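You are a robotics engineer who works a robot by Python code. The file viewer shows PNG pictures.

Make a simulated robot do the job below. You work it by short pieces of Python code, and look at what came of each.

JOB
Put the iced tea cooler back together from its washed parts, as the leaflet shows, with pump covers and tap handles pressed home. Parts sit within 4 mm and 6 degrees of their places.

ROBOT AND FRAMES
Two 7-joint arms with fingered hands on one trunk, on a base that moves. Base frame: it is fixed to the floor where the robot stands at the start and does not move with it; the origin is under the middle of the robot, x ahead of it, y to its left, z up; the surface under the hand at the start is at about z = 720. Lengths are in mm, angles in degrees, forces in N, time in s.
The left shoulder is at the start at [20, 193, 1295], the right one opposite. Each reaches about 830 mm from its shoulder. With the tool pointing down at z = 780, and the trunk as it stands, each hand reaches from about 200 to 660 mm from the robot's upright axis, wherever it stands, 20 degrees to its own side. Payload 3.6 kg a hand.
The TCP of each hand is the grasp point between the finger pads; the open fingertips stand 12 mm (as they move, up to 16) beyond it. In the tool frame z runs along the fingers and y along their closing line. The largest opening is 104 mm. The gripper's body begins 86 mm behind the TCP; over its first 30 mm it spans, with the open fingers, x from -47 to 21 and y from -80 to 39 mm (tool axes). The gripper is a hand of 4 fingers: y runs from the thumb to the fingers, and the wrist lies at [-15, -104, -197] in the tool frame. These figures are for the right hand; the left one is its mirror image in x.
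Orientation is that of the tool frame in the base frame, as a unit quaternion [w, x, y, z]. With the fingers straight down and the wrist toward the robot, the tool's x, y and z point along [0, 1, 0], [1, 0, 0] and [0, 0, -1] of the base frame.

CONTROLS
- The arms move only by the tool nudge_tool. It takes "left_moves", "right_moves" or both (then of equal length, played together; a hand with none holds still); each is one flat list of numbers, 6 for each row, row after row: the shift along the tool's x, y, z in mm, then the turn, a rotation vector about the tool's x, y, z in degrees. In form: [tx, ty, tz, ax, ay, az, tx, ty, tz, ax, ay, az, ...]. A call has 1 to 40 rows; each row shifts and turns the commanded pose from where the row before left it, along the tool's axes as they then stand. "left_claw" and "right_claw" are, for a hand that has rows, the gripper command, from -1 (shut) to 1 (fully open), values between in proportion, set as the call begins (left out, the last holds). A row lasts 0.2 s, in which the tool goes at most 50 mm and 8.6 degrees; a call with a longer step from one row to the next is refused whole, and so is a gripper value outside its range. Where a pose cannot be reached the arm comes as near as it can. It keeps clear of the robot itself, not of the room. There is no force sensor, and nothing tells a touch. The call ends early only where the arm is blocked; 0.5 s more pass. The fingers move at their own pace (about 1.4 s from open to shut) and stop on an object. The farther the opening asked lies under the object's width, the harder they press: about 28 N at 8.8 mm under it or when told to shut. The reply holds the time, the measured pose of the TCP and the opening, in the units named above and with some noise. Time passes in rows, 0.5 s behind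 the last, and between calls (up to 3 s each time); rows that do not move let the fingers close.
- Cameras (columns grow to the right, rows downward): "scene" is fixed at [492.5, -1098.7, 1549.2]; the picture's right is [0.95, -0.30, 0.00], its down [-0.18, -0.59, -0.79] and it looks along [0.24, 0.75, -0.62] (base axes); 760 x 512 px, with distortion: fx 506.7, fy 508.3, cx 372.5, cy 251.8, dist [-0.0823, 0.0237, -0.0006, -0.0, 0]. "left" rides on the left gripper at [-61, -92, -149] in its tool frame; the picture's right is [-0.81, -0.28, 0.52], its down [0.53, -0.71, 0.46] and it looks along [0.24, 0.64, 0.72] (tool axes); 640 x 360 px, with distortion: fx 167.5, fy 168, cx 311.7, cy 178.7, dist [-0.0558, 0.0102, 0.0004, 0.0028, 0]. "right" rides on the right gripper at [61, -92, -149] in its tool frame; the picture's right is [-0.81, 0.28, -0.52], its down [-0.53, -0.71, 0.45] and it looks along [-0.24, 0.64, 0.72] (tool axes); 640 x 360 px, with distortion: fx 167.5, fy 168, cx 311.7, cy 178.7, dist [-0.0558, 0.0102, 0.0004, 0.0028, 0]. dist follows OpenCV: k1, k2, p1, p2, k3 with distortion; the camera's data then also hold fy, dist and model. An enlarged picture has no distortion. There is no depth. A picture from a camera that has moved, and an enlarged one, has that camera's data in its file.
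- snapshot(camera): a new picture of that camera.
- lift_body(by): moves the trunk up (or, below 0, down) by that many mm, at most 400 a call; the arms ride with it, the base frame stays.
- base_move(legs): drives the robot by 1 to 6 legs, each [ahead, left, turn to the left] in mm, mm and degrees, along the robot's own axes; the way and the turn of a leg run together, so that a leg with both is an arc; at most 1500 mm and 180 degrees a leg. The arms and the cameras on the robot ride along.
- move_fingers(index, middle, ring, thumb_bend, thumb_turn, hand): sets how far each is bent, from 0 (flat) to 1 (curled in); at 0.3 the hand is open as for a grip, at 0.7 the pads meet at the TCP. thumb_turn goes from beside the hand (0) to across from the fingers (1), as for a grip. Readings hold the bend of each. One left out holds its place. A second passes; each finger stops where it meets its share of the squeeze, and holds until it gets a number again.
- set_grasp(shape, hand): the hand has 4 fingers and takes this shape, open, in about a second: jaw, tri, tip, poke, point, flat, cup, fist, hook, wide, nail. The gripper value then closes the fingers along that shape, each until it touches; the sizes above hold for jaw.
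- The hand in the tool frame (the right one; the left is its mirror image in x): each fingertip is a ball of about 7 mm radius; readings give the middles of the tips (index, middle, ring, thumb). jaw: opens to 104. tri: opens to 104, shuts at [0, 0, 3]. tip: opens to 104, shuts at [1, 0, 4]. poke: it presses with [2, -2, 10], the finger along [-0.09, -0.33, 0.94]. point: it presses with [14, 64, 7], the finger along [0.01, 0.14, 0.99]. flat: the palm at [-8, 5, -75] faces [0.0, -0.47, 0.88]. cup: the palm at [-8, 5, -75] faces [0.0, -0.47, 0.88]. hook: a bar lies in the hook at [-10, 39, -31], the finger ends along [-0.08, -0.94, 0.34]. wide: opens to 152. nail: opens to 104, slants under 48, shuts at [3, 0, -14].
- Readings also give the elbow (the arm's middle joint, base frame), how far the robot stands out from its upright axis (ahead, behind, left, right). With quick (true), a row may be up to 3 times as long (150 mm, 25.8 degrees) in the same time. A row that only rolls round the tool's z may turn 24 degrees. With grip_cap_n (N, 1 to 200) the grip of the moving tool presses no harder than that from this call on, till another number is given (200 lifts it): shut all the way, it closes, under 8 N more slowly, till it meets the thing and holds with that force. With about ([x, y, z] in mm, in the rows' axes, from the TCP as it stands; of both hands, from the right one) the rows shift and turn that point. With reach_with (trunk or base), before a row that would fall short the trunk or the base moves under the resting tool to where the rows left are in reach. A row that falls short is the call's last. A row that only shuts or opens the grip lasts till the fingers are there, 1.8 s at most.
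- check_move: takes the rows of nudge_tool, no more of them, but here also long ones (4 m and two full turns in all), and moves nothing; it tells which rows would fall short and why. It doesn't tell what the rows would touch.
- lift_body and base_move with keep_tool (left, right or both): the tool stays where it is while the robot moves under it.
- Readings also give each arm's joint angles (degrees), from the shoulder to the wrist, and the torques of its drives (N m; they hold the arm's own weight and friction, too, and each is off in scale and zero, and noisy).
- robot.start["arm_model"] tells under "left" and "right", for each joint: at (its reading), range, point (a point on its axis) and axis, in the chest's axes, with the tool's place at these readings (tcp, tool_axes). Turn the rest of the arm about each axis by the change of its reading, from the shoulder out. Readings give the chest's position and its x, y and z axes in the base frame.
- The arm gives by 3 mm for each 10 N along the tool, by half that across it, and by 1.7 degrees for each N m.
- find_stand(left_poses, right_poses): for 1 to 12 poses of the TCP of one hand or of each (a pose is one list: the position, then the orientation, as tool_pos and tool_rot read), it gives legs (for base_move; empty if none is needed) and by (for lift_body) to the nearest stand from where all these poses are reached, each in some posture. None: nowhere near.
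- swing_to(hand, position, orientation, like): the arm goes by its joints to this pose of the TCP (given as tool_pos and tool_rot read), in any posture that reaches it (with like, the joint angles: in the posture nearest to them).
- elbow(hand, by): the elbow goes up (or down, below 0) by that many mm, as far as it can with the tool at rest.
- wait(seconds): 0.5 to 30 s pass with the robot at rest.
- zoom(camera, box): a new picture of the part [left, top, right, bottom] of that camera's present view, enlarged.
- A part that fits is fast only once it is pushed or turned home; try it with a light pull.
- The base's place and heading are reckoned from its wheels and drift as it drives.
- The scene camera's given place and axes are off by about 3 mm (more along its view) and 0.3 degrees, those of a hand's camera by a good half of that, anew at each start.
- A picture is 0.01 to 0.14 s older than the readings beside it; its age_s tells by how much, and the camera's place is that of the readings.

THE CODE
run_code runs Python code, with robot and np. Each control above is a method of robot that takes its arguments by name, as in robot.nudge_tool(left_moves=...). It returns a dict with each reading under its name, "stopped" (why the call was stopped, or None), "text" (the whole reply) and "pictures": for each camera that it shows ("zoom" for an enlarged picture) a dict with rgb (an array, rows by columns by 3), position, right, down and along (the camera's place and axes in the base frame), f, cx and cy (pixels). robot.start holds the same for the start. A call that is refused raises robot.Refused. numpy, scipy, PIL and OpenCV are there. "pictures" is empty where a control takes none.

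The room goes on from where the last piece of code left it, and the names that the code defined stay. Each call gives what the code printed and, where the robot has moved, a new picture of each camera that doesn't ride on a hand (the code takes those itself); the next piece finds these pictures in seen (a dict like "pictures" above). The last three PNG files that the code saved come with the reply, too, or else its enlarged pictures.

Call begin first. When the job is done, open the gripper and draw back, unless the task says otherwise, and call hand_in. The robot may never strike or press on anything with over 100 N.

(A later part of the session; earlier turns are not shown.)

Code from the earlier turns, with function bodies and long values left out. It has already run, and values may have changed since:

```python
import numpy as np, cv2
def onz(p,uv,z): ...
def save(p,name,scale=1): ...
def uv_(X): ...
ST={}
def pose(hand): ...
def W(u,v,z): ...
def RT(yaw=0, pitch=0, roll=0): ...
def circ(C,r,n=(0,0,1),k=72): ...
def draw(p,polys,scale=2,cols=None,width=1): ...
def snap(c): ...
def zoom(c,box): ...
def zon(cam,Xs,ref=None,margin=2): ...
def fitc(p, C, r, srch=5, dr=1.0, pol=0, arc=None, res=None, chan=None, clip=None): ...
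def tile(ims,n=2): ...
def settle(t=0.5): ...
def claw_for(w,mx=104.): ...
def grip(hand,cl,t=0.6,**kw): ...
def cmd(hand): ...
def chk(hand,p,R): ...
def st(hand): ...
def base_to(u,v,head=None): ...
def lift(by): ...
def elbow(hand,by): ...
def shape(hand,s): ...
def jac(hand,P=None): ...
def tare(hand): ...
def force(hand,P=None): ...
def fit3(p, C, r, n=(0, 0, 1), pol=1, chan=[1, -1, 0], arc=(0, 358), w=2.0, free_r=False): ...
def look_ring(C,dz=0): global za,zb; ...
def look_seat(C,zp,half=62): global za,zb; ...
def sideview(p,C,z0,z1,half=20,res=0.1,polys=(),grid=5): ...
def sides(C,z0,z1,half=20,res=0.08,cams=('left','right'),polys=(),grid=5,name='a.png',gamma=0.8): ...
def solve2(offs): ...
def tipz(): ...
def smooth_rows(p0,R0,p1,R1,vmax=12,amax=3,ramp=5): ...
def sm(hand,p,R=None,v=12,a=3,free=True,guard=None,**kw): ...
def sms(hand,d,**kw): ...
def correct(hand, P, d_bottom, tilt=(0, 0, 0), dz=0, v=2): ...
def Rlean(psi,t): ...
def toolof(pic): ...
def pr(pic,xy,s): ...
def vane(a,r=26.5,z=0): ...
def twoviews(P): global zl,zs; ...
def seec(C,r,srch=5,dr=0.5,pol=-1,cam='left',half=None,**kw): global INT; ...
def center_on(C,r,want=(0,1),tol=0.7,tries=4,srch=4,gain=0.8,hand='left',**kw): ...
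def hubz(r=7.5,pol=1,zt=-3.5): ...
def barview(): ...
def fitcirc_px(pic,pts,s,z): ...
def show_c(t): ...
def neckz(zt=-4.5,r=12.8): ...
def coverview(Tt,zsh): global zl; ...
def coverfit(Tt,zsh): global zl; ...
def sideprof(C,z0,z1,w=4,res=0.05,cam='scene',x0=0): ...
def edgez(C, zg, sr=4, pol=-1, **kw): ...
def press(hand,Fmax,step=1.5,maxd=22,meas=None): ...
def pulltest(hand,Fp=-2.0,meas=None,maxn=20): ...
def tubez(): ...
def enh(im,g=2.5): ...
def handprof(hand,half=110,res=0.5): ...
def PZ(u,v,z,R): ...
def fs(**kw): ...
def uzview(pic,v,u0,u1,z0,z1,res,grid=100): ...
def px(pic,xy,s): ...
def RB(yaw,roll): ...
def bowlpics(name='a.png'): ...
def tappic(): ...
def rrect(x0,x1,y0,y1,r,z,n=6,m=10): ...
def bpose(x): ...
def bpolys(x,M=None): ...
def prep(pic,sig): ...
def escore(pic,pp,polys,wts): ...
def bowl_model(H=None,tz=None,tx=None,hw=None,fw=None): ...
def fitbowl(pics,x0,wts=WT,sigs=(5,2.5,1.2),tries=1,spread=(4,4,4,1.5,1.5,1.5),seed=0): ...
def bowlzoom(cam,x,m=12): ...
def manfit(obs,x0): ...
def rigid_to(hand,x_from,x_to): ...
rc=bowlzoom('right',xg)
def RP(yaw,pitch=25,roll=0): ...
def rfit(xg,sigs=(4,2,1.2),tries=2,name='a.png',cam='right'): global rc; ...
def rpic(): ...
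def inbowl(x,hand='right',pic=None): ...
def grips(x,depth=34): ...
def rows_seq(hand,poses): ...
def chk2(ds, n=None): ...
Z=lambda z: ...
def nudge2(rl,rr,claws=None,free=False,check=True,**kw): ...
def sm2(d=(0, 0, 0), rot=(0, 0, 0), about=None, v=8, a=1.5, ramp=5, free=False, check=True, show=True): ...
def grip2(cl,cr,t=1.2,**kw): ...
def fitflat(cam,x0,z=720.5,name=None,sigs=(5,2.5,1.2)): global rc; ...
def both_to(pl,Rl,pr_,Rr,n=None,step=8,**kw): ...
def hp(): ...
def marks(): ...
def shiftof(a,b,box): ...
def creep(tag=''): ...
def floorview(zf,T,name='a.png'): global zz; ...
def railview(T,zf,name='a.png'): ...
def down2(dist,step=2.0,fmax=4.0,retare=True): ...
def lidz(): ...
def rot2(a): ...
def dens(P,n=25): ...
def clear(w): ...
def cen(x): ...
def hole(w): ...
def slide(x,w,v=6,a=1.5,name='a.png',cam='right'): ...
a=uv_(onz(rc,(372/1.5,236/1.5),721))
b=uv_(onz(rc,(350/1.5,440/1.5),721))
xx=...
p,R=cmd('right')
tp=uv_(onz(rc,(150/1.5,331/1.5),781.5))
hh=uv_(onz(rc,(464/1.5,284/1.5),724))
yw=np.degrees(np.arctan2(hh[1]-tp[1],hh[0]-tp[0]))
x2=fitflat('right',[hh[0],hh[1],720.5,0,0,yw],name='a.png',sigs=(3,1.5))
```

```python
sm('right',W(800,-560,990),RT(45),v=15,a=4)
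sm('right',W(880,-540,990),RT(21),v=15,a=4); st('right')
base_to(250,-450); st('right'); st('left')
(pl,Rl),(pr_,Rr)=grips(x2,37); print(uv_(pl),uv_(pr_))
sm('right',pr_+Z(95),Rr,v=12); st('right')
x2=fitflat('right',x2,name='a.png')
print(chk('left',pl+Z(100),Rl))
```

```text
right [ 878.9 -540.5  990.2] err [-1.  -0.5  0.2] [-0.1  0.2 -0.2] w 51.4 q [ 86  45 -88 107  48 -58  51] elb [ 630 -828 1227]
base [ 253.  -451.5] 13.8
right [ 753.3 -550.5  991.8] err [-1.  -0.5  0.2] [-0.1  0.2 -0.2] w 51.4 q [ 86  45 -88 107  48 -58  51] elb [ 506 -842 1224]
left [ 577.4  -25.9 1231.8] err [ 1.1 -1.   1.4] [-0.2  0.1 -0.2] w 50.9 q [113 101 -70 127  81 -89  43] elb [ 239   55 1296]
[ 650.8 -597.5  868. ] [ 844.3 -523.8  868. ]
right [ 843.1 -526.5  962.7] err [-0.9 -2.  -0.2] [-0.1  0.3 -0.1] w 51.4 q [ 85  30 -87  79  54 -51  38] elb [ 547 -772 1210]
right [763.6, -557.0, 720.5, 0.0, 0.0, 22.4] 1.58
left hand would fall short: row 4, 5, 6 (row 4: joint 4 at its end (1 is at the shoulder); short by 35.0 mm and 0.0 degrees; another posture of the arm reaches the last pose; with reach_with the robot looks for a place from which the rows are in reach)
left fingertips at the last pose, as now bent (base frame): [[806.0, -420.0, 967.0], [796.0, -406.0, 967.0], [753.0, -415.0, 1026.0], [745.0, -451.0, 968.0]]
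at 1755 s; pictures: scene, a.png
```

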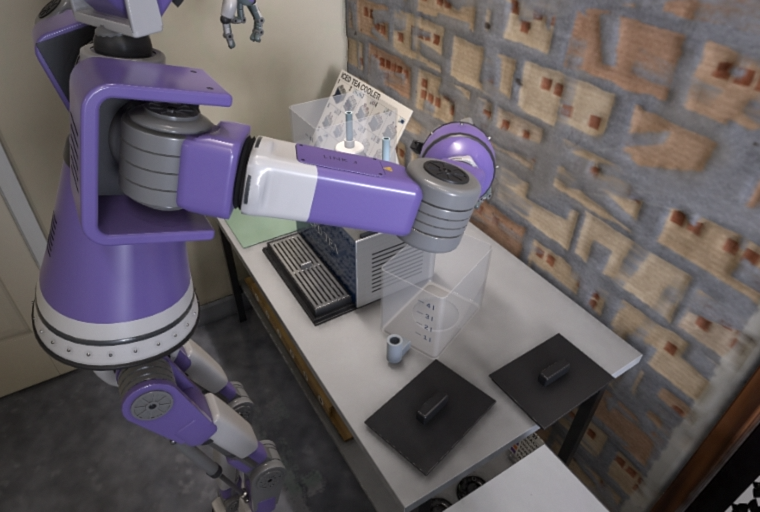

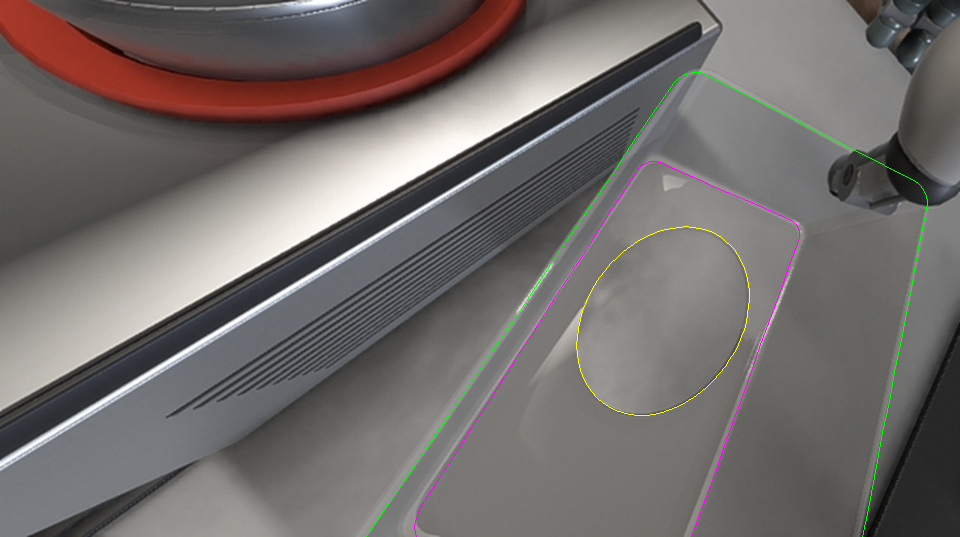

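```python
for p_,R_ in [(W(650,-140,1200),RT(-15)),(W(640,-330,1190),RT(-35))]:
    t=chk('left',p_,R_); print(t[:200])
    if 'every row' not in t: break
    sm('left',p_,R_,v=18,a=4); st('left')
for p_,R_ in [(W(620,-450,1090),RT(-25)),(W(630,-540,1000),RT(-5))]:
    print(chk('left',p_,R_)[:200])
```

```text
every row is in reach
left fingertips at the last pose, as now bent (base frame): [[699.0, 5.0, 1197.0], [700.0, 21.0, 1197.0], [660.0, 40.0, 1256.0], [633.0, 15.0, 1198.0]]
left [ 651.2 -142.1 1201.5] err [ 0.9 -1.6  1.1] [-0.2  0.1 -0.2] w 50.9 q [106  85 -72 122  88 -74  24] elb [ 328   50 1302]
every row is in reach
left fingertips at the last pose, as now bent (base frame): [[728.0, -193.0, 1187.0], [734.0, -177.0, 1187.0], [703.0, -146.0, 1246.0], [669.0, -160.0, 1188.0]]
left [ 641.  -330.9 1190.9] err [ 0.8 -0.7  0.7] [-0.   0.1  0. ] w 50.9 q [107  60 -75 130  82 -73  38] elb [ 452   -3 1316]
every row is in reach
left fingertips at the last pose, as now bent (base frame): [[739.0, -309.0, 1087.0], [743.0, -293.0, 1087.0], [707.0, -268.0, 1146.0], [675.0, -287.0, 1088.0]]
every row is in reach
left fingertips at the last pose, as now bent (base frame): [[773.0, -383.0, 997.0], [771.0, -367.0, 997.0], [729.0, -355.0, 1056.0], [706.0, -384.0, 998.0]]
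at 1761 s; pictures: scene
```

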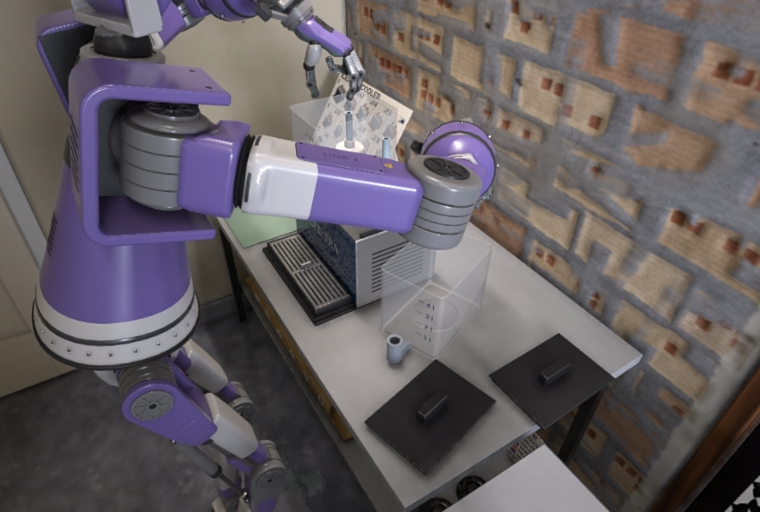

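```python
def armgap(hand,lo=(560,-290,920),hi=(835,-135,1103)):
    p,R=pose(hand); w=uv_(p+R@np.array([15 if hand=='left' else -15,-104,-197.])); e=uv_(np.array(ST[hand+'_elbow'],float))
    P=e+(w-e)*np.linspace(0,1,21)[:,None]; out=[]
    for l,h in (((618,-290,920),(835,-135,1103)),((558,-230,920),(620,-195,985))):
        d=np.linalg.norm(np.maximum(0,np.maximum(np.array(l)-P,P-np.array(h))),axis=1); out.append(round(d.min()))
    print('elbow',np.round(e),'wrist',np.round(w),'gap to bowl 1 / tap',out); return out[0]
for p_,R_ in [(W(615,-450,1090),RT(-25)),(W(625,-540,1010),RT(-5)),(W(640,-585,975),RT(12))]:
    t=chk('left',p_,R_)
    if 'every row' not in t: print(t[:300]); break
    sm('left',p_,R_,v=12,a=3); st('left'); g=armgap('left')
    if g<100: break
```

```text
left [ 614.8 -450.4 1091.1] err [-0.2 -0.3  0.9] [-0.1 -0.  -0.2] w 50.9 q [ 99  35 -88 134  53 -82  76] elb [ 547 -102 1281]
elbow [ 547. -102. 1281.] wrist [ 527. -392. 1288.] gap to bowl 1 / tap [193, 298]
left [ 624.  -541.9 1010.2] err [-0.8 -1.6  0.2] [-0.2 -0.  -0.3] w 50.9 q [ 90  10 -95 116  39 -96 100] elb [ 577 -235 1223]
elbow [ 577. -235. 1223.] wrist [ 522. -516. 1207.] gap to bowl 1 / tap [127, 238]
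left [ 639.5 -586.8  975.4] err [-0.5 -1.6  0.4] [-0.2  0.2 -0. ] w 50.9 q [  84   -4  -96   97   37 -102  111] elb [ 568 -305 1192]
elbow [ 568. -305. 1192.] wrist [ 535. -593. 1173.] gap to bowl 1 / tap [103, 221]
at 1772 s; pictures: scene
```

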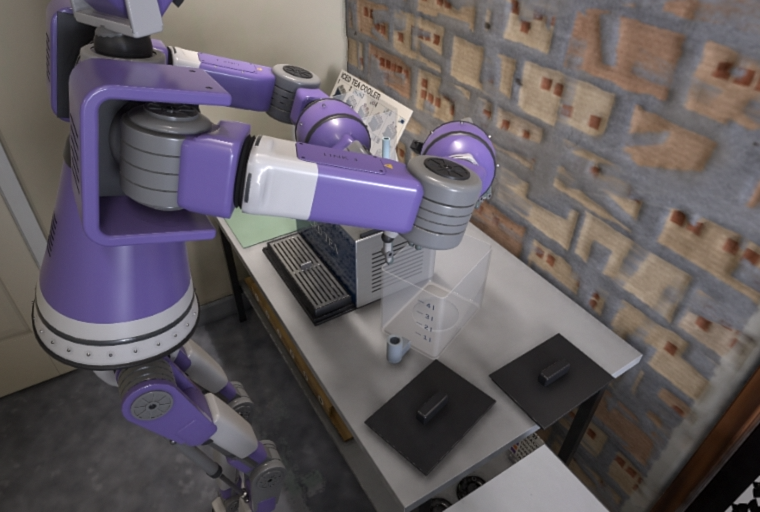

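```python
elbow('left',50); st('left'); armgap('left')
(pl,Rl),(pr_,Rr)=grips(x2,37)
t=chk('left',pl+Z(90),Rl); print(t[:200])
```

```text
left [ 639.5 -586.9  975.4] err [-0.5 -1.7  0.4] [-0.2  0.2 -0. ] w 50.9 q [  94   -6 -105   97   48  -94  119] elb [ 578 -315 1242]
left [ 639.5 -586.9  975.4] err [-0.5 -1.7  0.4] [-0.2  0.2 -0. ] w 50.9 q [  94   -6 -105   97   48  -94  119] elb [ 578 -315 1242]
elbow [ 578. -315. 1242.] wrist [ 535. -593. 1173.] gap to bowl 1 / tap [147, 271]
every row is in reach
left fingertips at the last pose, as now bent (base frame): [[808.0, -422.0, 955.0], [798.0, -409.0, 955.0], [756.0, -418.0, 1014.0], [749.0, -454.0, 956.0]]
at 1773 s; pictures: scene
```

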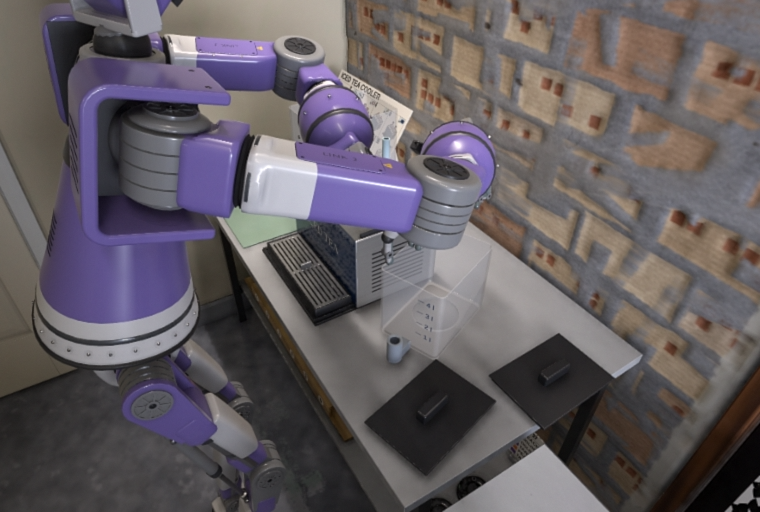

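```python
both_to(pl+Z(65),Rl,pr_+Z(65),Rr,n=10); st('left'); st('right'); armgap('left')
xl=fitflat('left',x2,name='a.png'); xr=fitflat('right',x2,name='b.png')
```

```text
left [ 651.7 -603.8  933.8] err [-1.2 -1.2  0.8] [-0.1  0.1 -0.1] w 50.9 q [  76  -10  -94   82   31 -103  113] elb [ 544 -342 1158]
right [ 843.2 -522.7  932.8] err [-1.2  1.  -0.2] [-0.1  0.2 -0.2] w 51.4 q [ 83  29 -89  76  54 -46  37] elb [ 546 -766 1198]
elbow [ 544. -342. 1158.] wrist [ 550. -629. 1131.] gap to bowl 1 / tap [106, 207]
left [763.8, -554.6, 720.5, 0.0, 0.0, 21.2] 3.05
right [764.7, -558.7, 720.5, 0.0, 0.0, 22.1] 1.54
at 1775 s; pictures: scene, a.png, b.png
```

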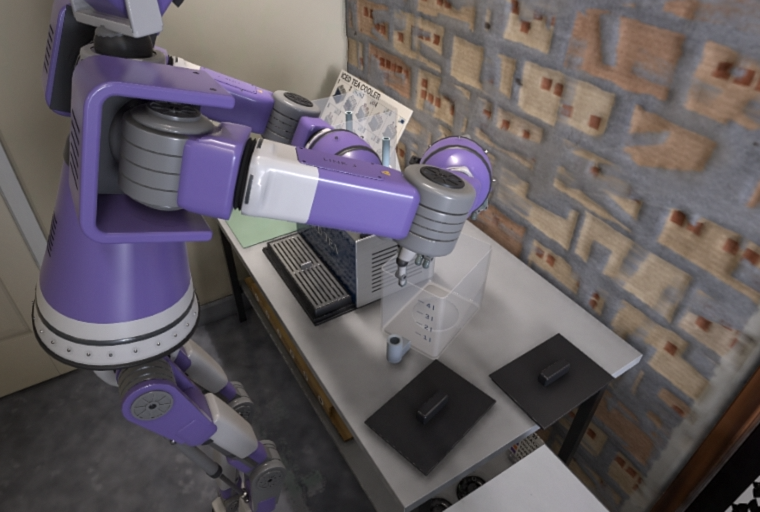

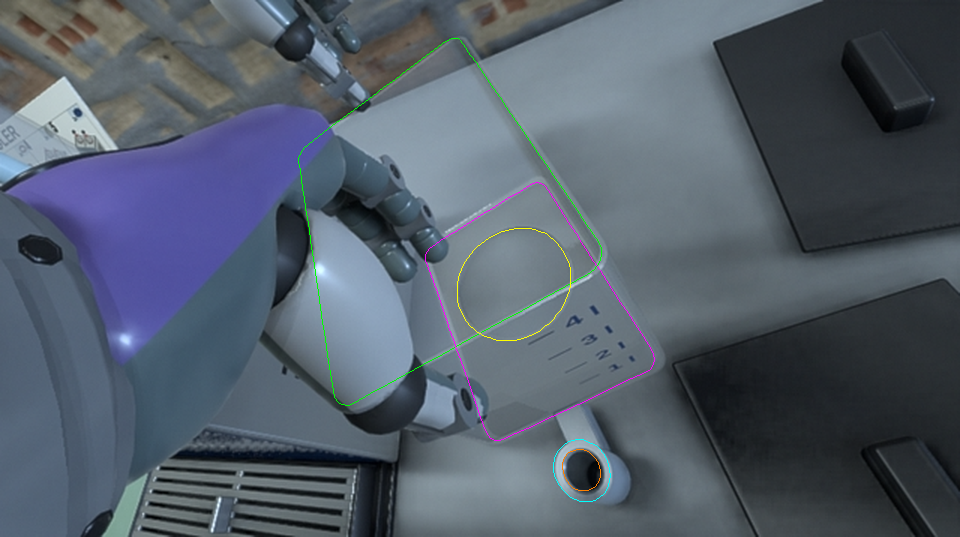

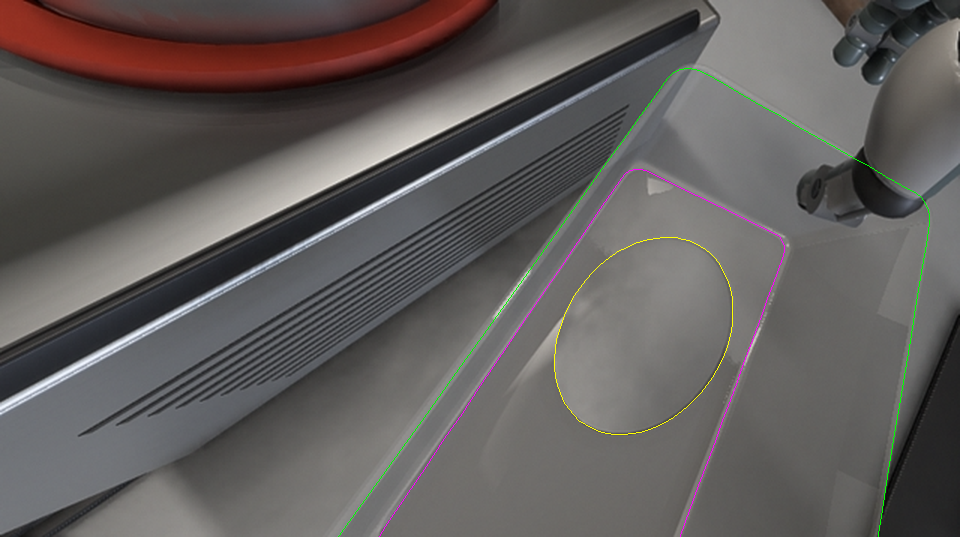

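```python
x2=np.array([764.0,-556,720.5,0,0,21.4])
(pl,Rl),(pr_,Rr)=grips(x2,37); pl=pl-0.7*Rl[:,1]; pr_=pr_-0.7*Rr[:,1]
both_to(pl+Z(55),Rl,pr_+Z(55),Rr,n=4)
both_to(pl+Z(10),Rl,pr_+Z(10),Rr,n=9); armgap('left')
down2(10,step=5)
st('left'); st('right'); armgap('left')
grip2(claw_for(16),claw_for(16),grip_cap_n=14)
a=snap('left'); b=snap('right'); save(tile([enh(a['rgb'],1.5),enh(b['rgb'],1.5)],1),'a.png',1.5)
```

```text
elbow [ 520. -339. 1118.] wrist [ 550. -625. 1075.] gap to bowl 1 / tap [111, 176]
 cmd 873.0 zL 873.4 zR 871.7 [0.1 0.2 0.1] [-1.  -0.9  1.2]
 cmd 868.0 zL 869.4 zR 868.8 [ 1.  -0.1 -0.5] [ 2.  -1.1  3.7]
left [ 652.7 -601.3  869.4] err [ 0.8 -1.3  1.4] [-0.2 -0.  -0.1] w 50.9 q [ 66 -10 -94  75  20 -97 109] elb [ 518 -340 1111]
right [ 844.3 -524.3  868.8] err [-0.4  0.1  0.8] [-0.  -0.  -0.2] w 51.4 q [ 77  25 -89  66  50 -39  36] elb [ 540 -748 1166]
elbow [ 518. -340. 1111.] wrist [ 550. -625. 1066.] gap to bowl 1 / tap [112, 172]
L 14.4 [[-9.5, 14.7, 4.3], [8.0, 15.5, 3.2], [26.0, -5.7, -56.2], [-0.2, -16.0, 3.3]] 
R 13.6 [[9.2, 15.2, 4.5], [-9.3, 16.0, 3.0], [-25.3, -7.8, -55.6], [0.6, -15.6, 3.9]]
at 1782 s; pictures: scene, a.png
```

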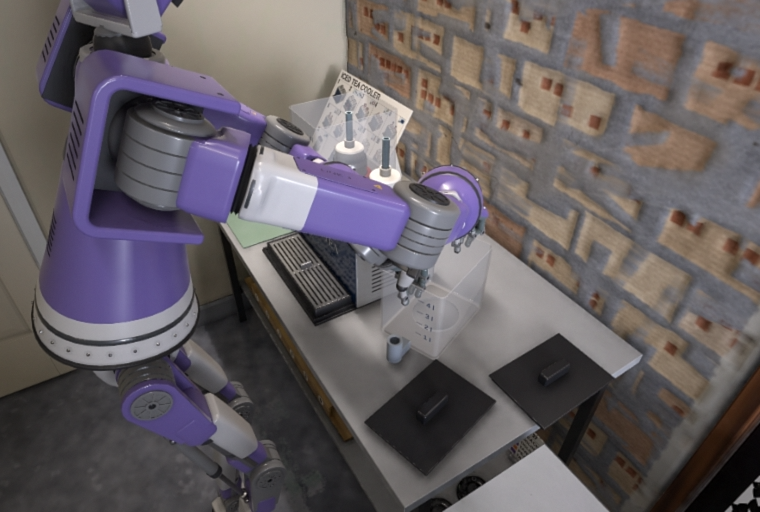

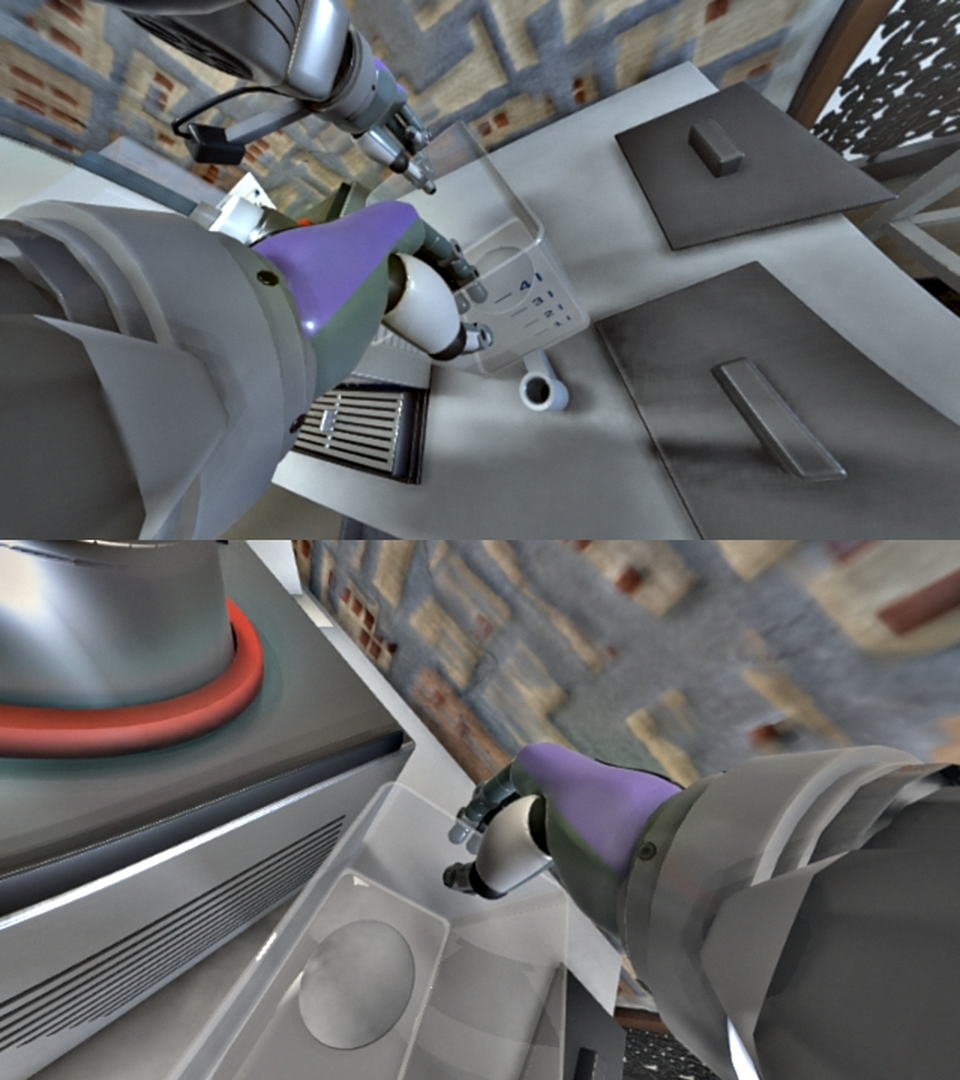

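```python
grip2(-1,-1,grip_cap_n=14); settle(0.6)
M0=marks(); tare('left'); tare('right')
sm2(Z(8),rot=(0,0,-2),v=3,a=0.7); print(uv_(force('left')),uv_(force('right'))); creep('8')
sm2(Z(17),rot=(0,0,-4),v=4,a=1.0); creep('25'); armgap('left')
print(ST['left_gripper_width'],ST['right_gripper_width'])
a=snap('left'); b=snap('right'); save(tile([enh(a['rgb'],1.5),enh(b['rgb'],1.5)],1),'a.png',1.5)
```

```text
L 0.0 [[-7.9, 6.0, 3.8], [9.2, 7.0, 3.2], [26.0, -4.7, -65.4], [0.1, -5.7, 1.4]] 
R 0.2 [[9.1, 7.1, 3.8], [-9.6, 6.5, 4.4], [-24.7, -4.9, -65.4], [0.4, -6.4, 2.1]]
n 8 dt 2.0 L [ 651.2 -598.8  875.7] [ 0.6 -2.2 -0.3] [ 67  -9 -94  78  20 -97 108] R [ 847.3 -528.3  872.6] [ 1.3 -0.5 -3.4] [ 77  25 -89  68  48 -41  39]
[ 0.1  1.1 -1.4] [-2.  -1.  -5.9]
8 1787 L (3, 2, 0.91) R (19, -91, 0.7)
n 10 dt 2.4 L [ 649.7 -591.7  893.3] [ 1.2 -2.1  0.3] [ 68  -6 -93  84  21 -98 105] R [ 847.7 -534.4  892.3] [-0.5  0.2 -0.7] [ 78  27 -89  71  46 -45  45]
25 1789 L (2, 1, 0.93) R (-100, 33, 0.59)
elbow [ 528. -318. 1121.] wrist [ 545. -605. 1090.] gap to bowl 1 / tap [96, 165]
0.0 0.1
at 1789 s; pictures: scene, a.png
```

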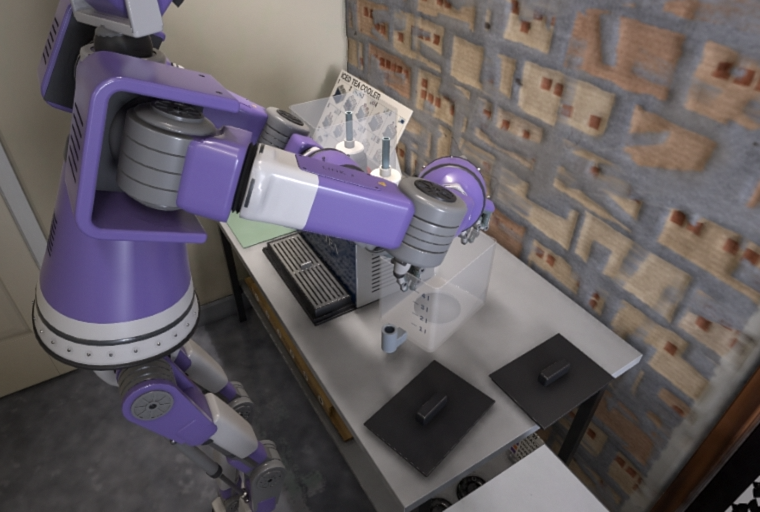

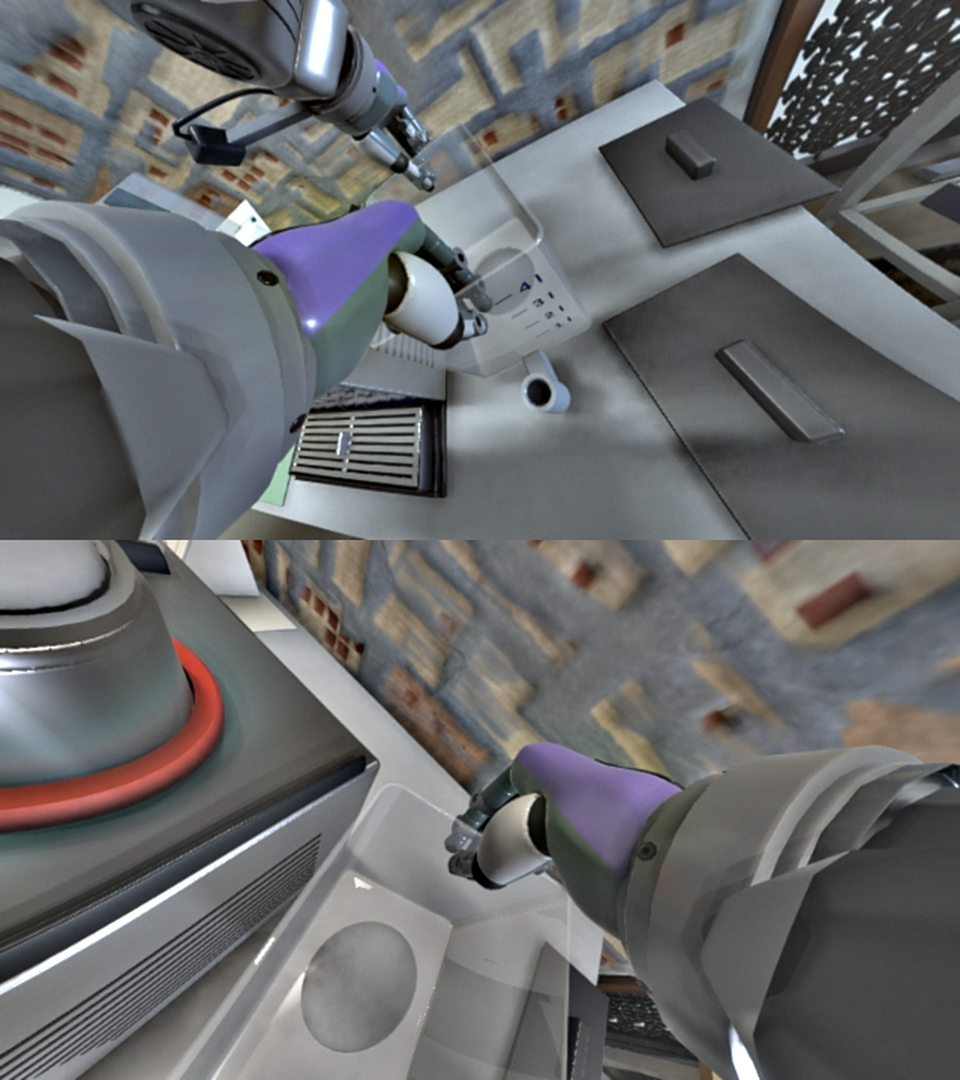

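```python
def bmarks():
    a=zoom('left',[300,150,400,285]); b=zoom('right',[190,150,320,345]); return a['rgb'],b['rgb']
B0=bmarks()
sm2(W(-15,-40,20),rot=(0,0,-3),v=7,a=1.0); armgap('left'); creep('a')
sm2(W(0,0,50),rot=(0,0,-4),v=7,a=1.0); armgap('left'); creep('b')
sm2(W(0,0,60),rot=(0,0,-8.4),v=7,a=1.0); armgap('left'); creep('c')
B1=bmarks(); save(tile([B0[0],B1[0]],2),'a.png'); save(tile([enh(B0[1],1.5),enh(B1[1],1.5)],2),'b.png')
```

```text
n 12 dt 2.6 L [ 631.7 -625.5  914.5] [-0.4 -1.1  1.5] [  70  -11  -93   83   22 -100  104] R [ 833.8 -578.5  912.9] [-0.7  1.4 -0.1] [ 79  35 -87  80  45 -48  48]
elbow [ 528. -346. 1131.] wrist [ 527. -632. 1112.] gap to bowl 1 / tap [110, 189]
a 1792 L (1, 0, 0.93) R (-3, 9, 0.46)
n 13 dt 3.0 L [ 630.3 -619.8  963.3] [-0.5 -2.5  0.3] [  73   -8  -89   92   25 -104  100] R [ 835.8 -586.9  962.2] [ 0.   0.1 -0.8] [ 83  37 -86  85  47 -55  52]
elbow [ 541. -332. 1145.] wrist [ 525. -619. 1160.] gap to bowl 1 / tap [97, 191]
b 1795 L (2, 0, 0.91) R (-2, 11, 0.52)
n 14 dt 3.3 L [ 629.3 -603.8 1024.5] [-0.4 -1.7  1.5] [  86   -3  -89  102   38 -103   99] R [ 835.9 -601.8 1022.6] [-0.9  0.4 -0.4] [ 89  40 -84  90  49 -66  58]
elbow [ 569. -305. 1203.] wrist [ 525. -589. 1221.] gap to bowl 1 / tap [112, 230]
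c 1798 L (4, 5, 0.93) R (3, -2, 0.46)
at 1798 s; pictures: scene, a.png, b.png
```

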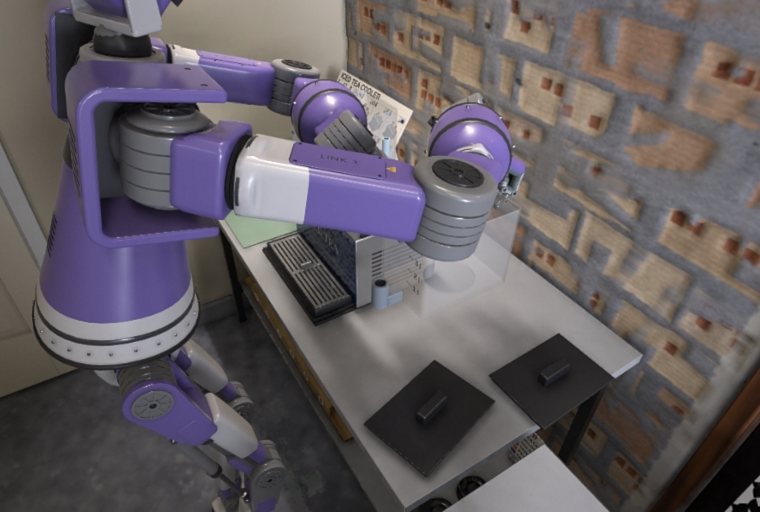

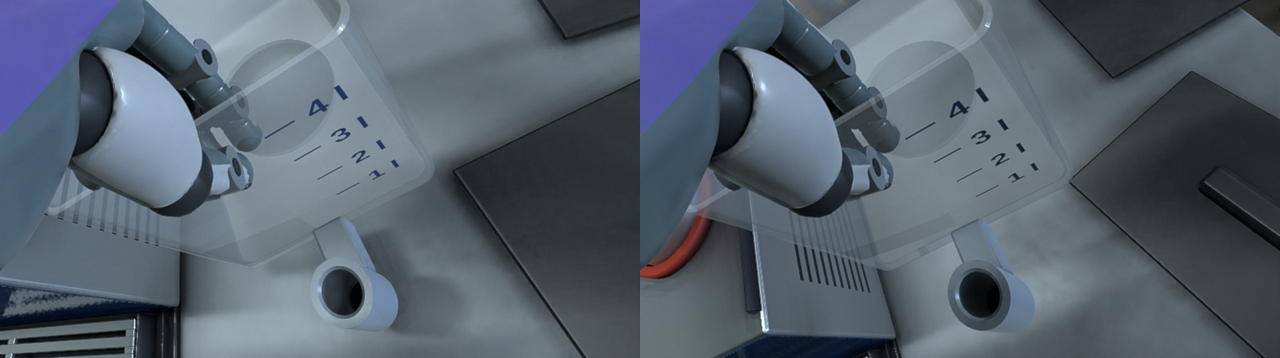

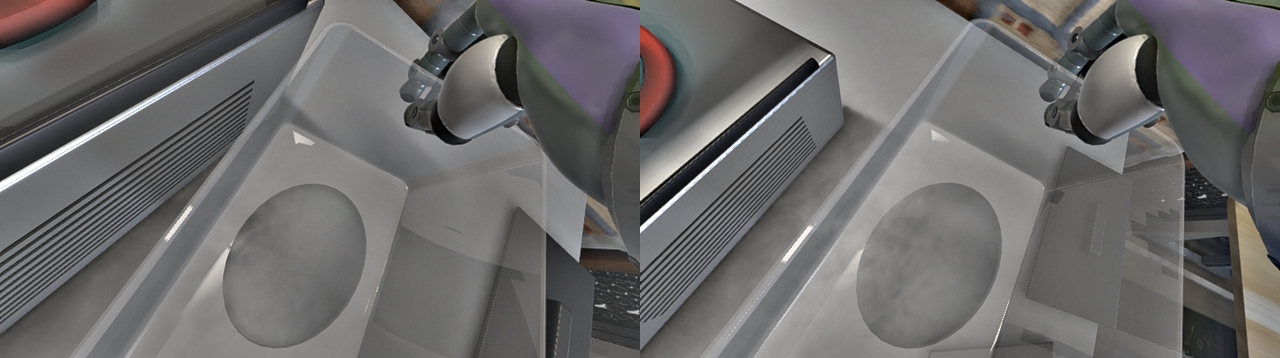

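```python
print(chk2([W(0,40,70),W(0,35,90),W(0,0,85),W(0,155,0),W(0,0,-200)]))
```

```text
14 rows: every row is in reach
None
at 1798 s; pictures: scene
```

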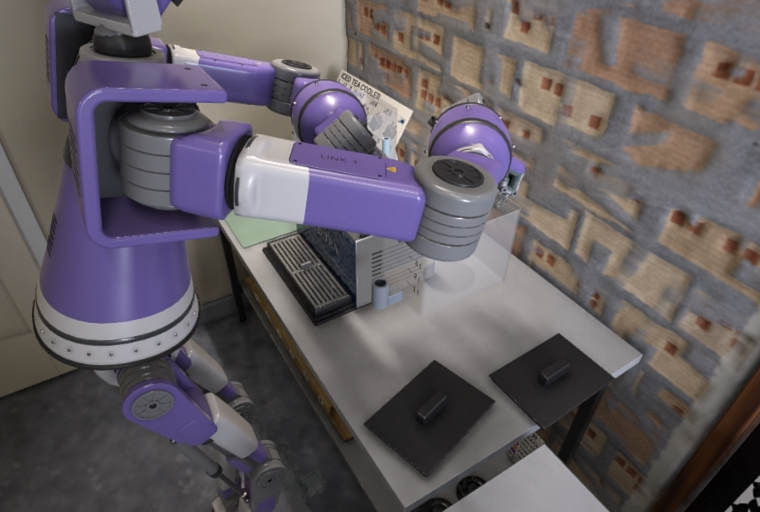

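```python
def Lcreep(tag=''):
    M=marks(); a=shiftof(M0[0],M[0],(350,170,470,300)); print(tag,'L',a,'w',ST['left_gripper_width'],ST['right_gripper_width']); return max(abs(a[0]),abs(a[1]))
for d in (W(0,40,70),W(0,35,90),W(0,0,85)):
    sm2(d,v=8); armgap('left')
    if Lcreep()>14: break
B1=bmarks(); save(tile([B0[0],B1[0]],2),'a.png'); save(tile([enh(B0[1],1.5),enh(B1[1],1.5)],2),'b.png')
```

```text
n 16 dt 3.5 L [ 630.3 -563.5 1093.9] [ 0.5 -1.4  0.9] [ 100    4  -88  112   53 -102  104] R [ 836.9 -561.7 1093.4] [0.  0.5 0.4] [ 96  34 -80  91  53 -76  59]
elbow [ 588. -269. 1282.] wrist [ 526. -549. 1291.] gap to bowl 1 / tap [182, 300]
 L (2, 2, 0.95) w 0.5 0.9
n 18 dt 3.9 L [ 629.9 -528.2 1183.6] [ 0.1 -1.1  0.6] [118  11 -87 116  70 -98 103] R [ 838.  -526.2 1182.5] [ 1.2  1.  -0.5] [105  28 -78  86  60 -84  57]
elbow [ 571. -227. 1379.] wrist [ 526. -513. 1380.] gap to bowl 1 / tap [280, 394]
 L (2, 1, 0.95) w 0.0 1.0
n 16 dt 3.7 L [ 629.8 -526.7 1268.6] [-0.   0.5  0.6] [130  11 -84 108  83 -96  96] R [ 836.7 -525.4 1266.6] [-0.2  1.7 -1.4] [112  24 -74  78  65 -90  51]
elbow [ 544. -224. 1446.] wrist [ 525. -512. 1465.] gap to bowl 1 / tap [351, 462]
 L (3, 3, 0.95) w 0.0 0.5
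at 1809 s; pictures: scene, a.png, b.png
```

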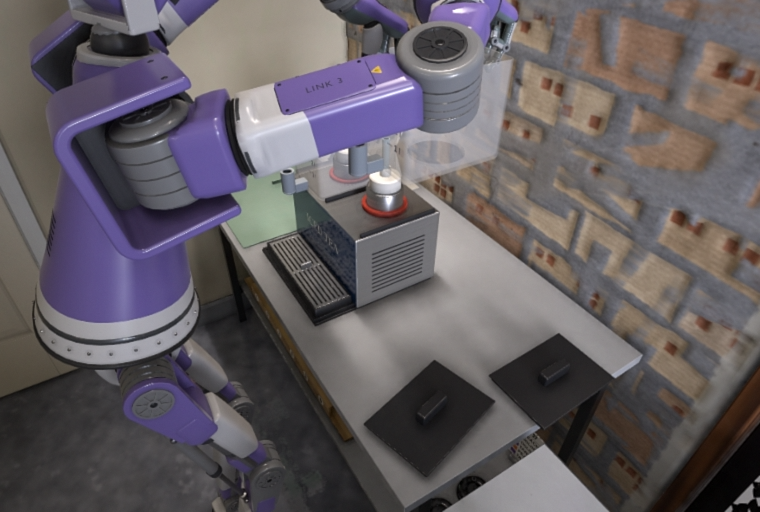

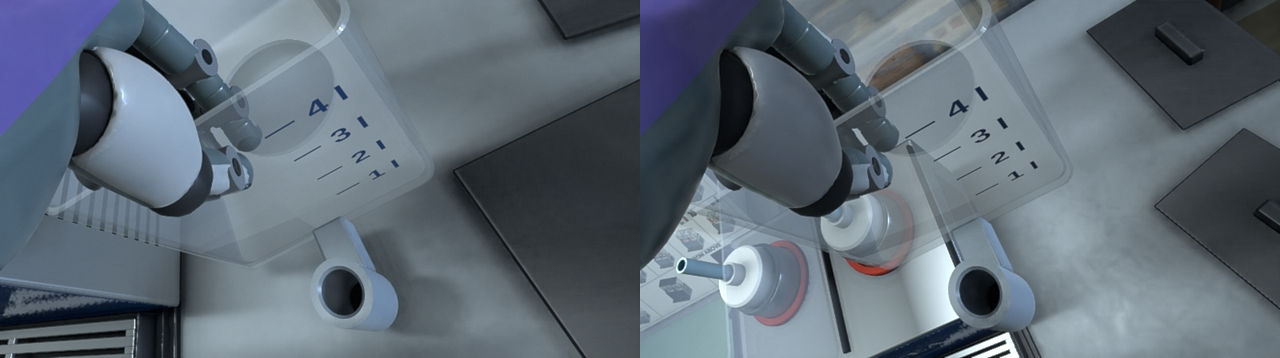

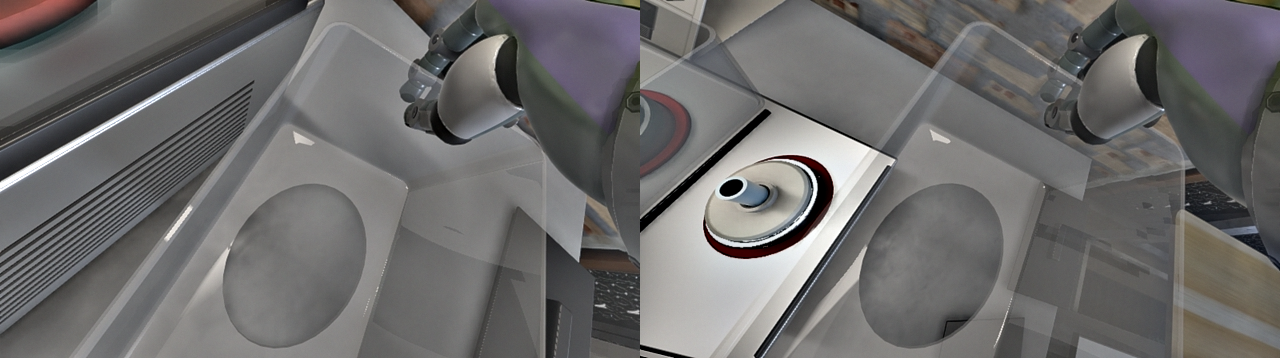

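```python
T=W(740,-373,0)
zz=zon('right',np.vstack([circ(np.r_[T[:2],1087],25),circ(np.r_[T[:2],921],80)]))
ze=dict(zz); ze['rgb']=enh(zz['rgb'],1.3)
c1,r1,s1=fitc(ze,np.r_[T[:2],1001.5],32,12,0.5,pol=0); print('cover',uv_(c1),round(r1,2),round(s1,2))
c2,r2,s2=fitc(ze,np.r_[T[:2],1087.3],6,14,0.3,pol=1); print('tube',uv_(c2),round(r2,2),round(s2,2))
save(draw(ze,[circ(c1,r1),circ(c2,r2)],2),'a.png')
pl_=cmd('left')[0]; prr=cmd('right')[0]; Hc=pl_+(prr-pl_)*119.7/207.1; print('hole by hands',uv_(Hc))
```

```text
cover [ 741.9 -375.8 1001.5] 32.51 0.33
tube [ 743.1 -368.7 1087.3] 5.9 0.98
hole by hands [ 749.5 -527.1 1268. ]
at 1809 s; pictures: a.png
```

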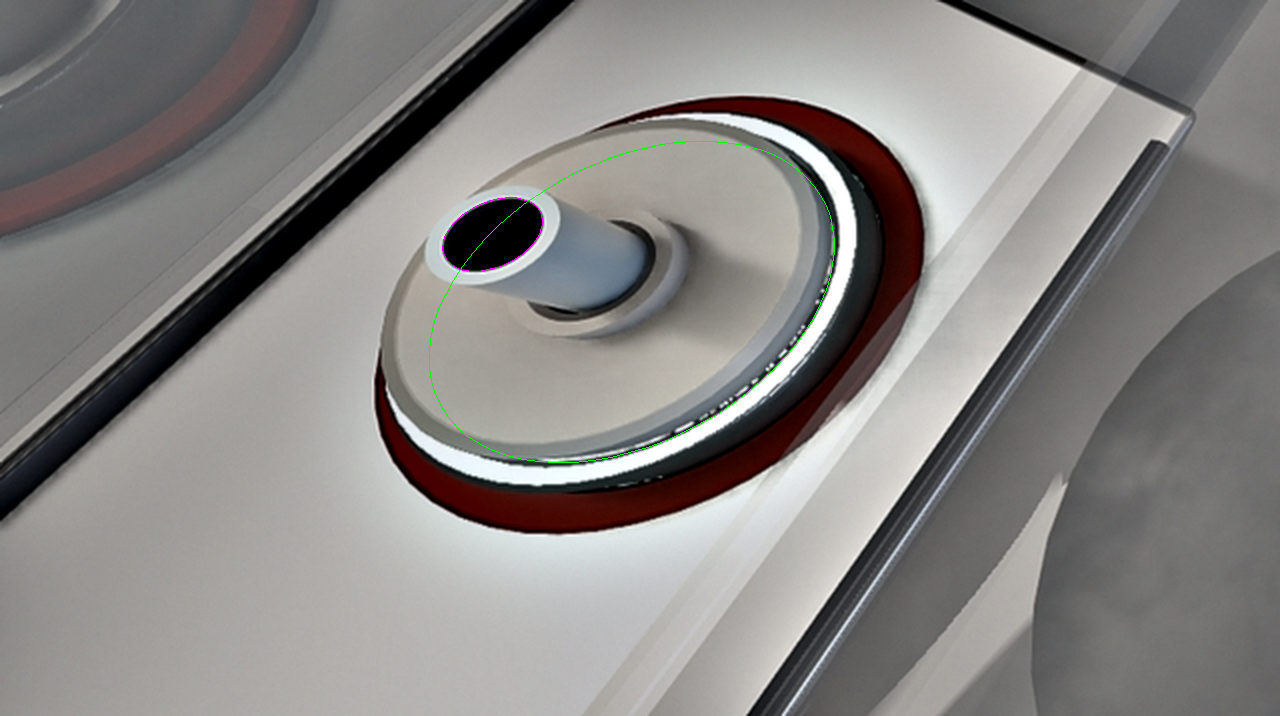

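```python
T=W(742.5,-370,0)
sm2(W(-7,155,0),v=8); Lcreep()
zf=1120.5
c,c1,c2=floorview(zf,T,'a.png'); railview(T,921,'b.png')
```

```text
n 25 dt 5.4 L [ 624.7 -373.3 1267.2] [ 2.  -1.1 -0.8] [128  41 -82 128  84 -96  86] R [ 830.7 -370.7 1267. ] [ 0.9  1.5 -1. ] [114   0 -76  59  62 -89  57]
 L (5, 6, 0.83) w 0.0 0.9
hole [ 743.2 -371.8 1122.5] 53.49 0.36
cover [ 741.4 -366.9 1001.5] 34.52 0.39
tube [ 741.7 -370.1 1087.3] 5.92 0.85
at 1815 s; pictures: scene, a.png, b.png
```

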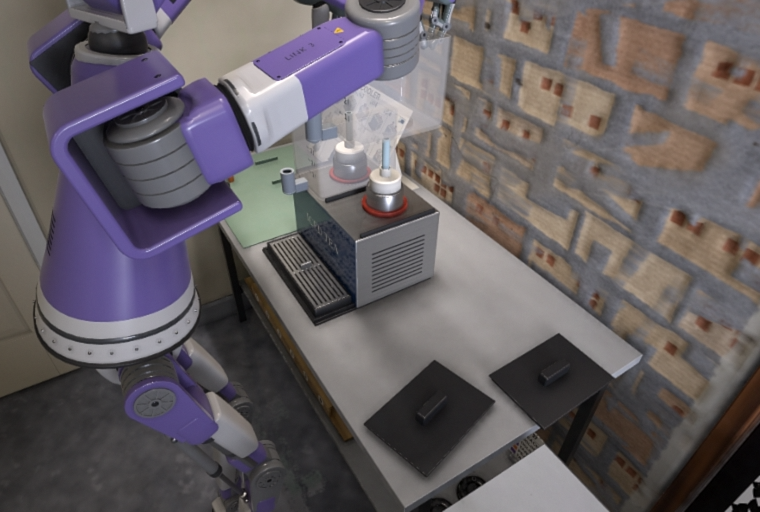

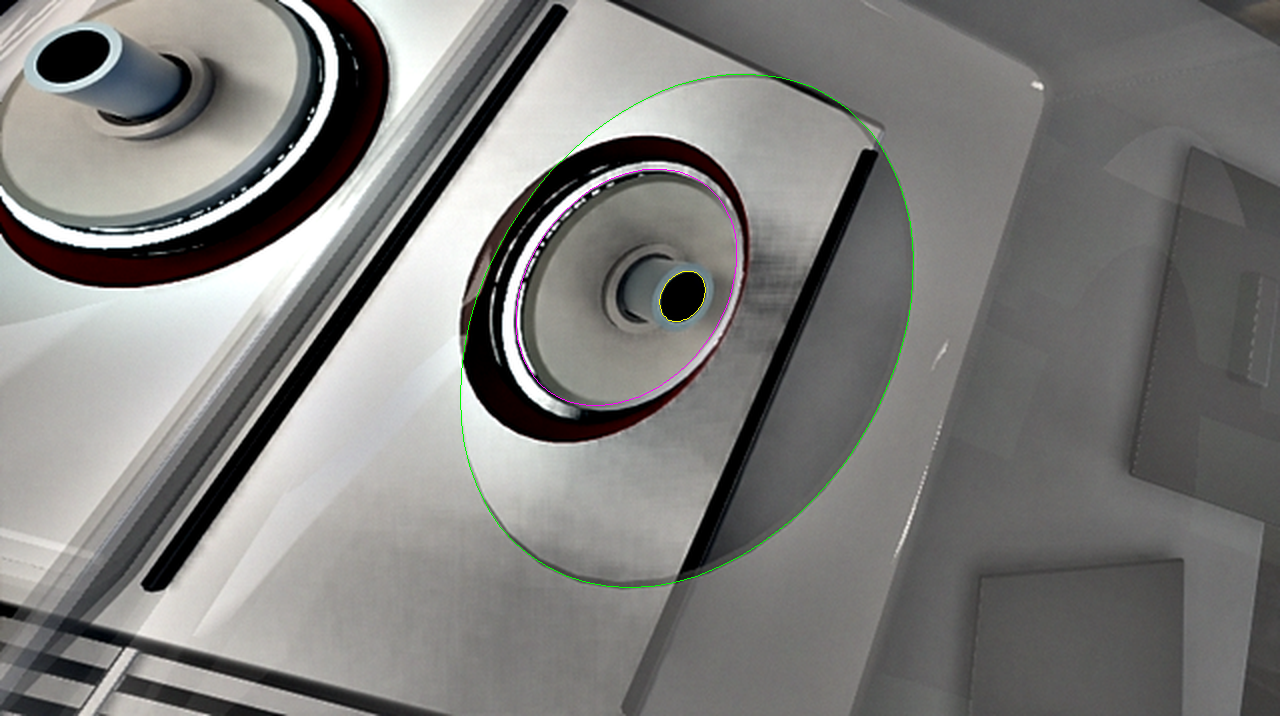

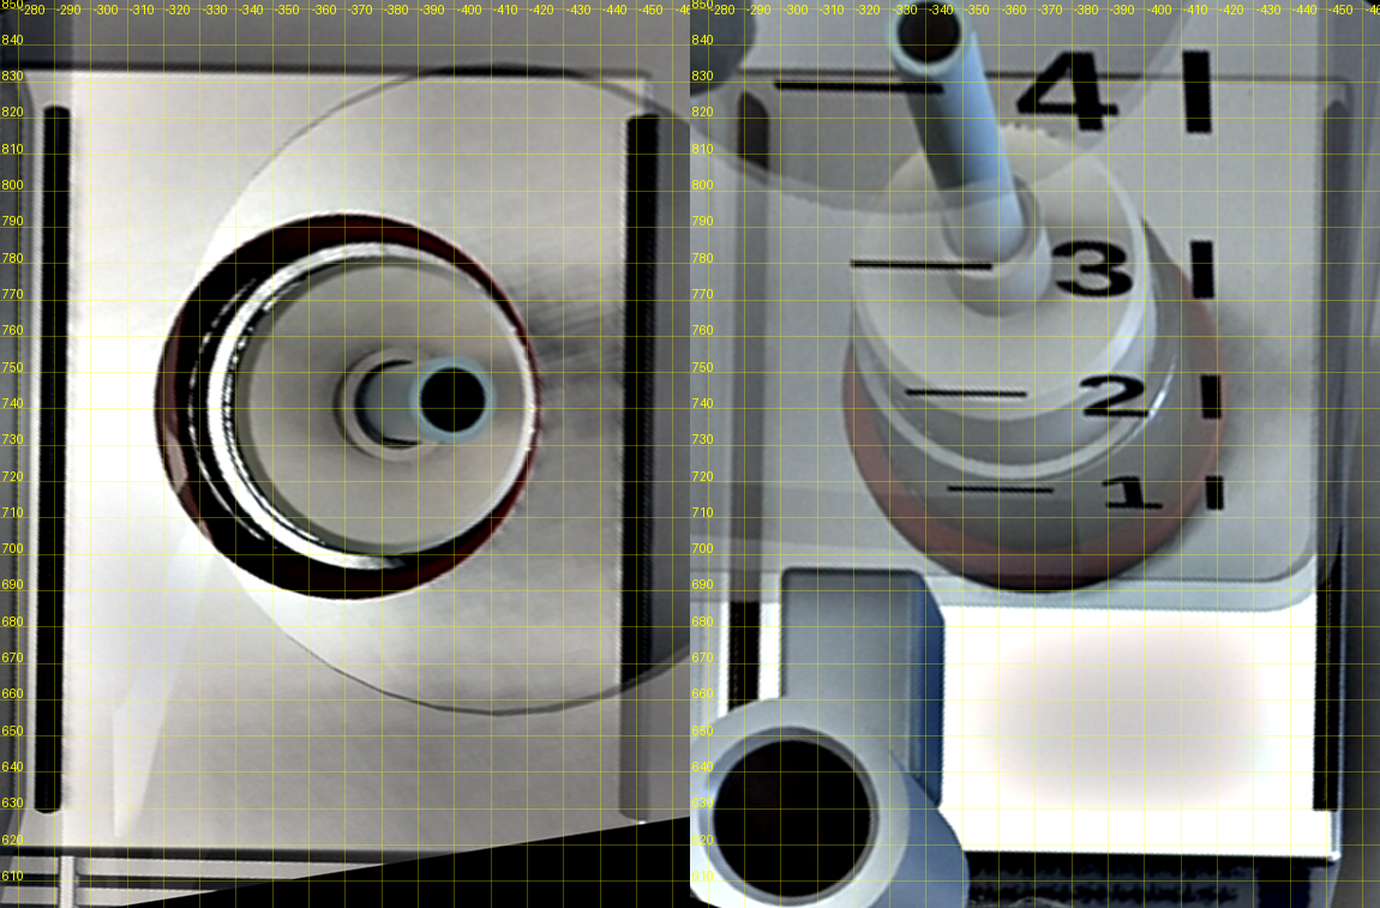

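```python
T=W(741.5,-370,0)
sm2(W(-1.5,1.5,0),rot=(0,0,-0.6),about=np.r_[T[:2],1200],v=2,a=0.5)
tare('left'); tare('right')
sm2(Z(-14),v=4); print(uv_(force('left')),uv_(force('right')))
sm2(Z(-20),v=4); print(uv_(force('left')),uv_(force('right'))); Lcreep()
zf=1120.5-34
c,c1,c2=floorview(zf,T,'a.png'); railview(T,zf,'b.png')
```

```text
n 5 dt 1.3 L [ 622.2 -370.4 1269.2] [ 1.  -1.   1.2] [127  42 -81 128  85 -96  85] R [ 829.8 -371.4 1266.8] [ 1.5  0.2 -1.2] [114   0 -76  59  62 -90  58]
n 9 dt 2.1 L [ 623.2 -370.4 1254. ] [ 2. -1.  0.] [126  42 -82 130  82 -95  86] R [ 831.4 -370.6 1253.3] [ 3.1  0.9 -0.7] [112   0 -77  61  61 -89  59]
[-0.  -0.3  0.1] [ 0.  -0.1  0.3]
n 10 dt 2.3 L [ 623.7 -370.3 1233.5] [ 2.4 -0.9 -0.5] [124  43 -84 132  80 -94  88] R [ 829.5 -372.7 1233.9] [ 1.2 -1.2 -0.1] [110   1 -78  64  60 -88  61]
[-1.1 -0.1  0.4] [ 1.9  0.5 -0.3]
 L (3, 3, 0.69) w 0.0 0.1
hole [ 742.2 -371.1 1088.5] 53.44 0.4
cover [ 741.9 -364.1 1001.5] 32.9 0.34
tube [ 741.5 -369.  1087.3] 5.92 0.88
at 1821 s; pictures: scene, a.png, b.png
```

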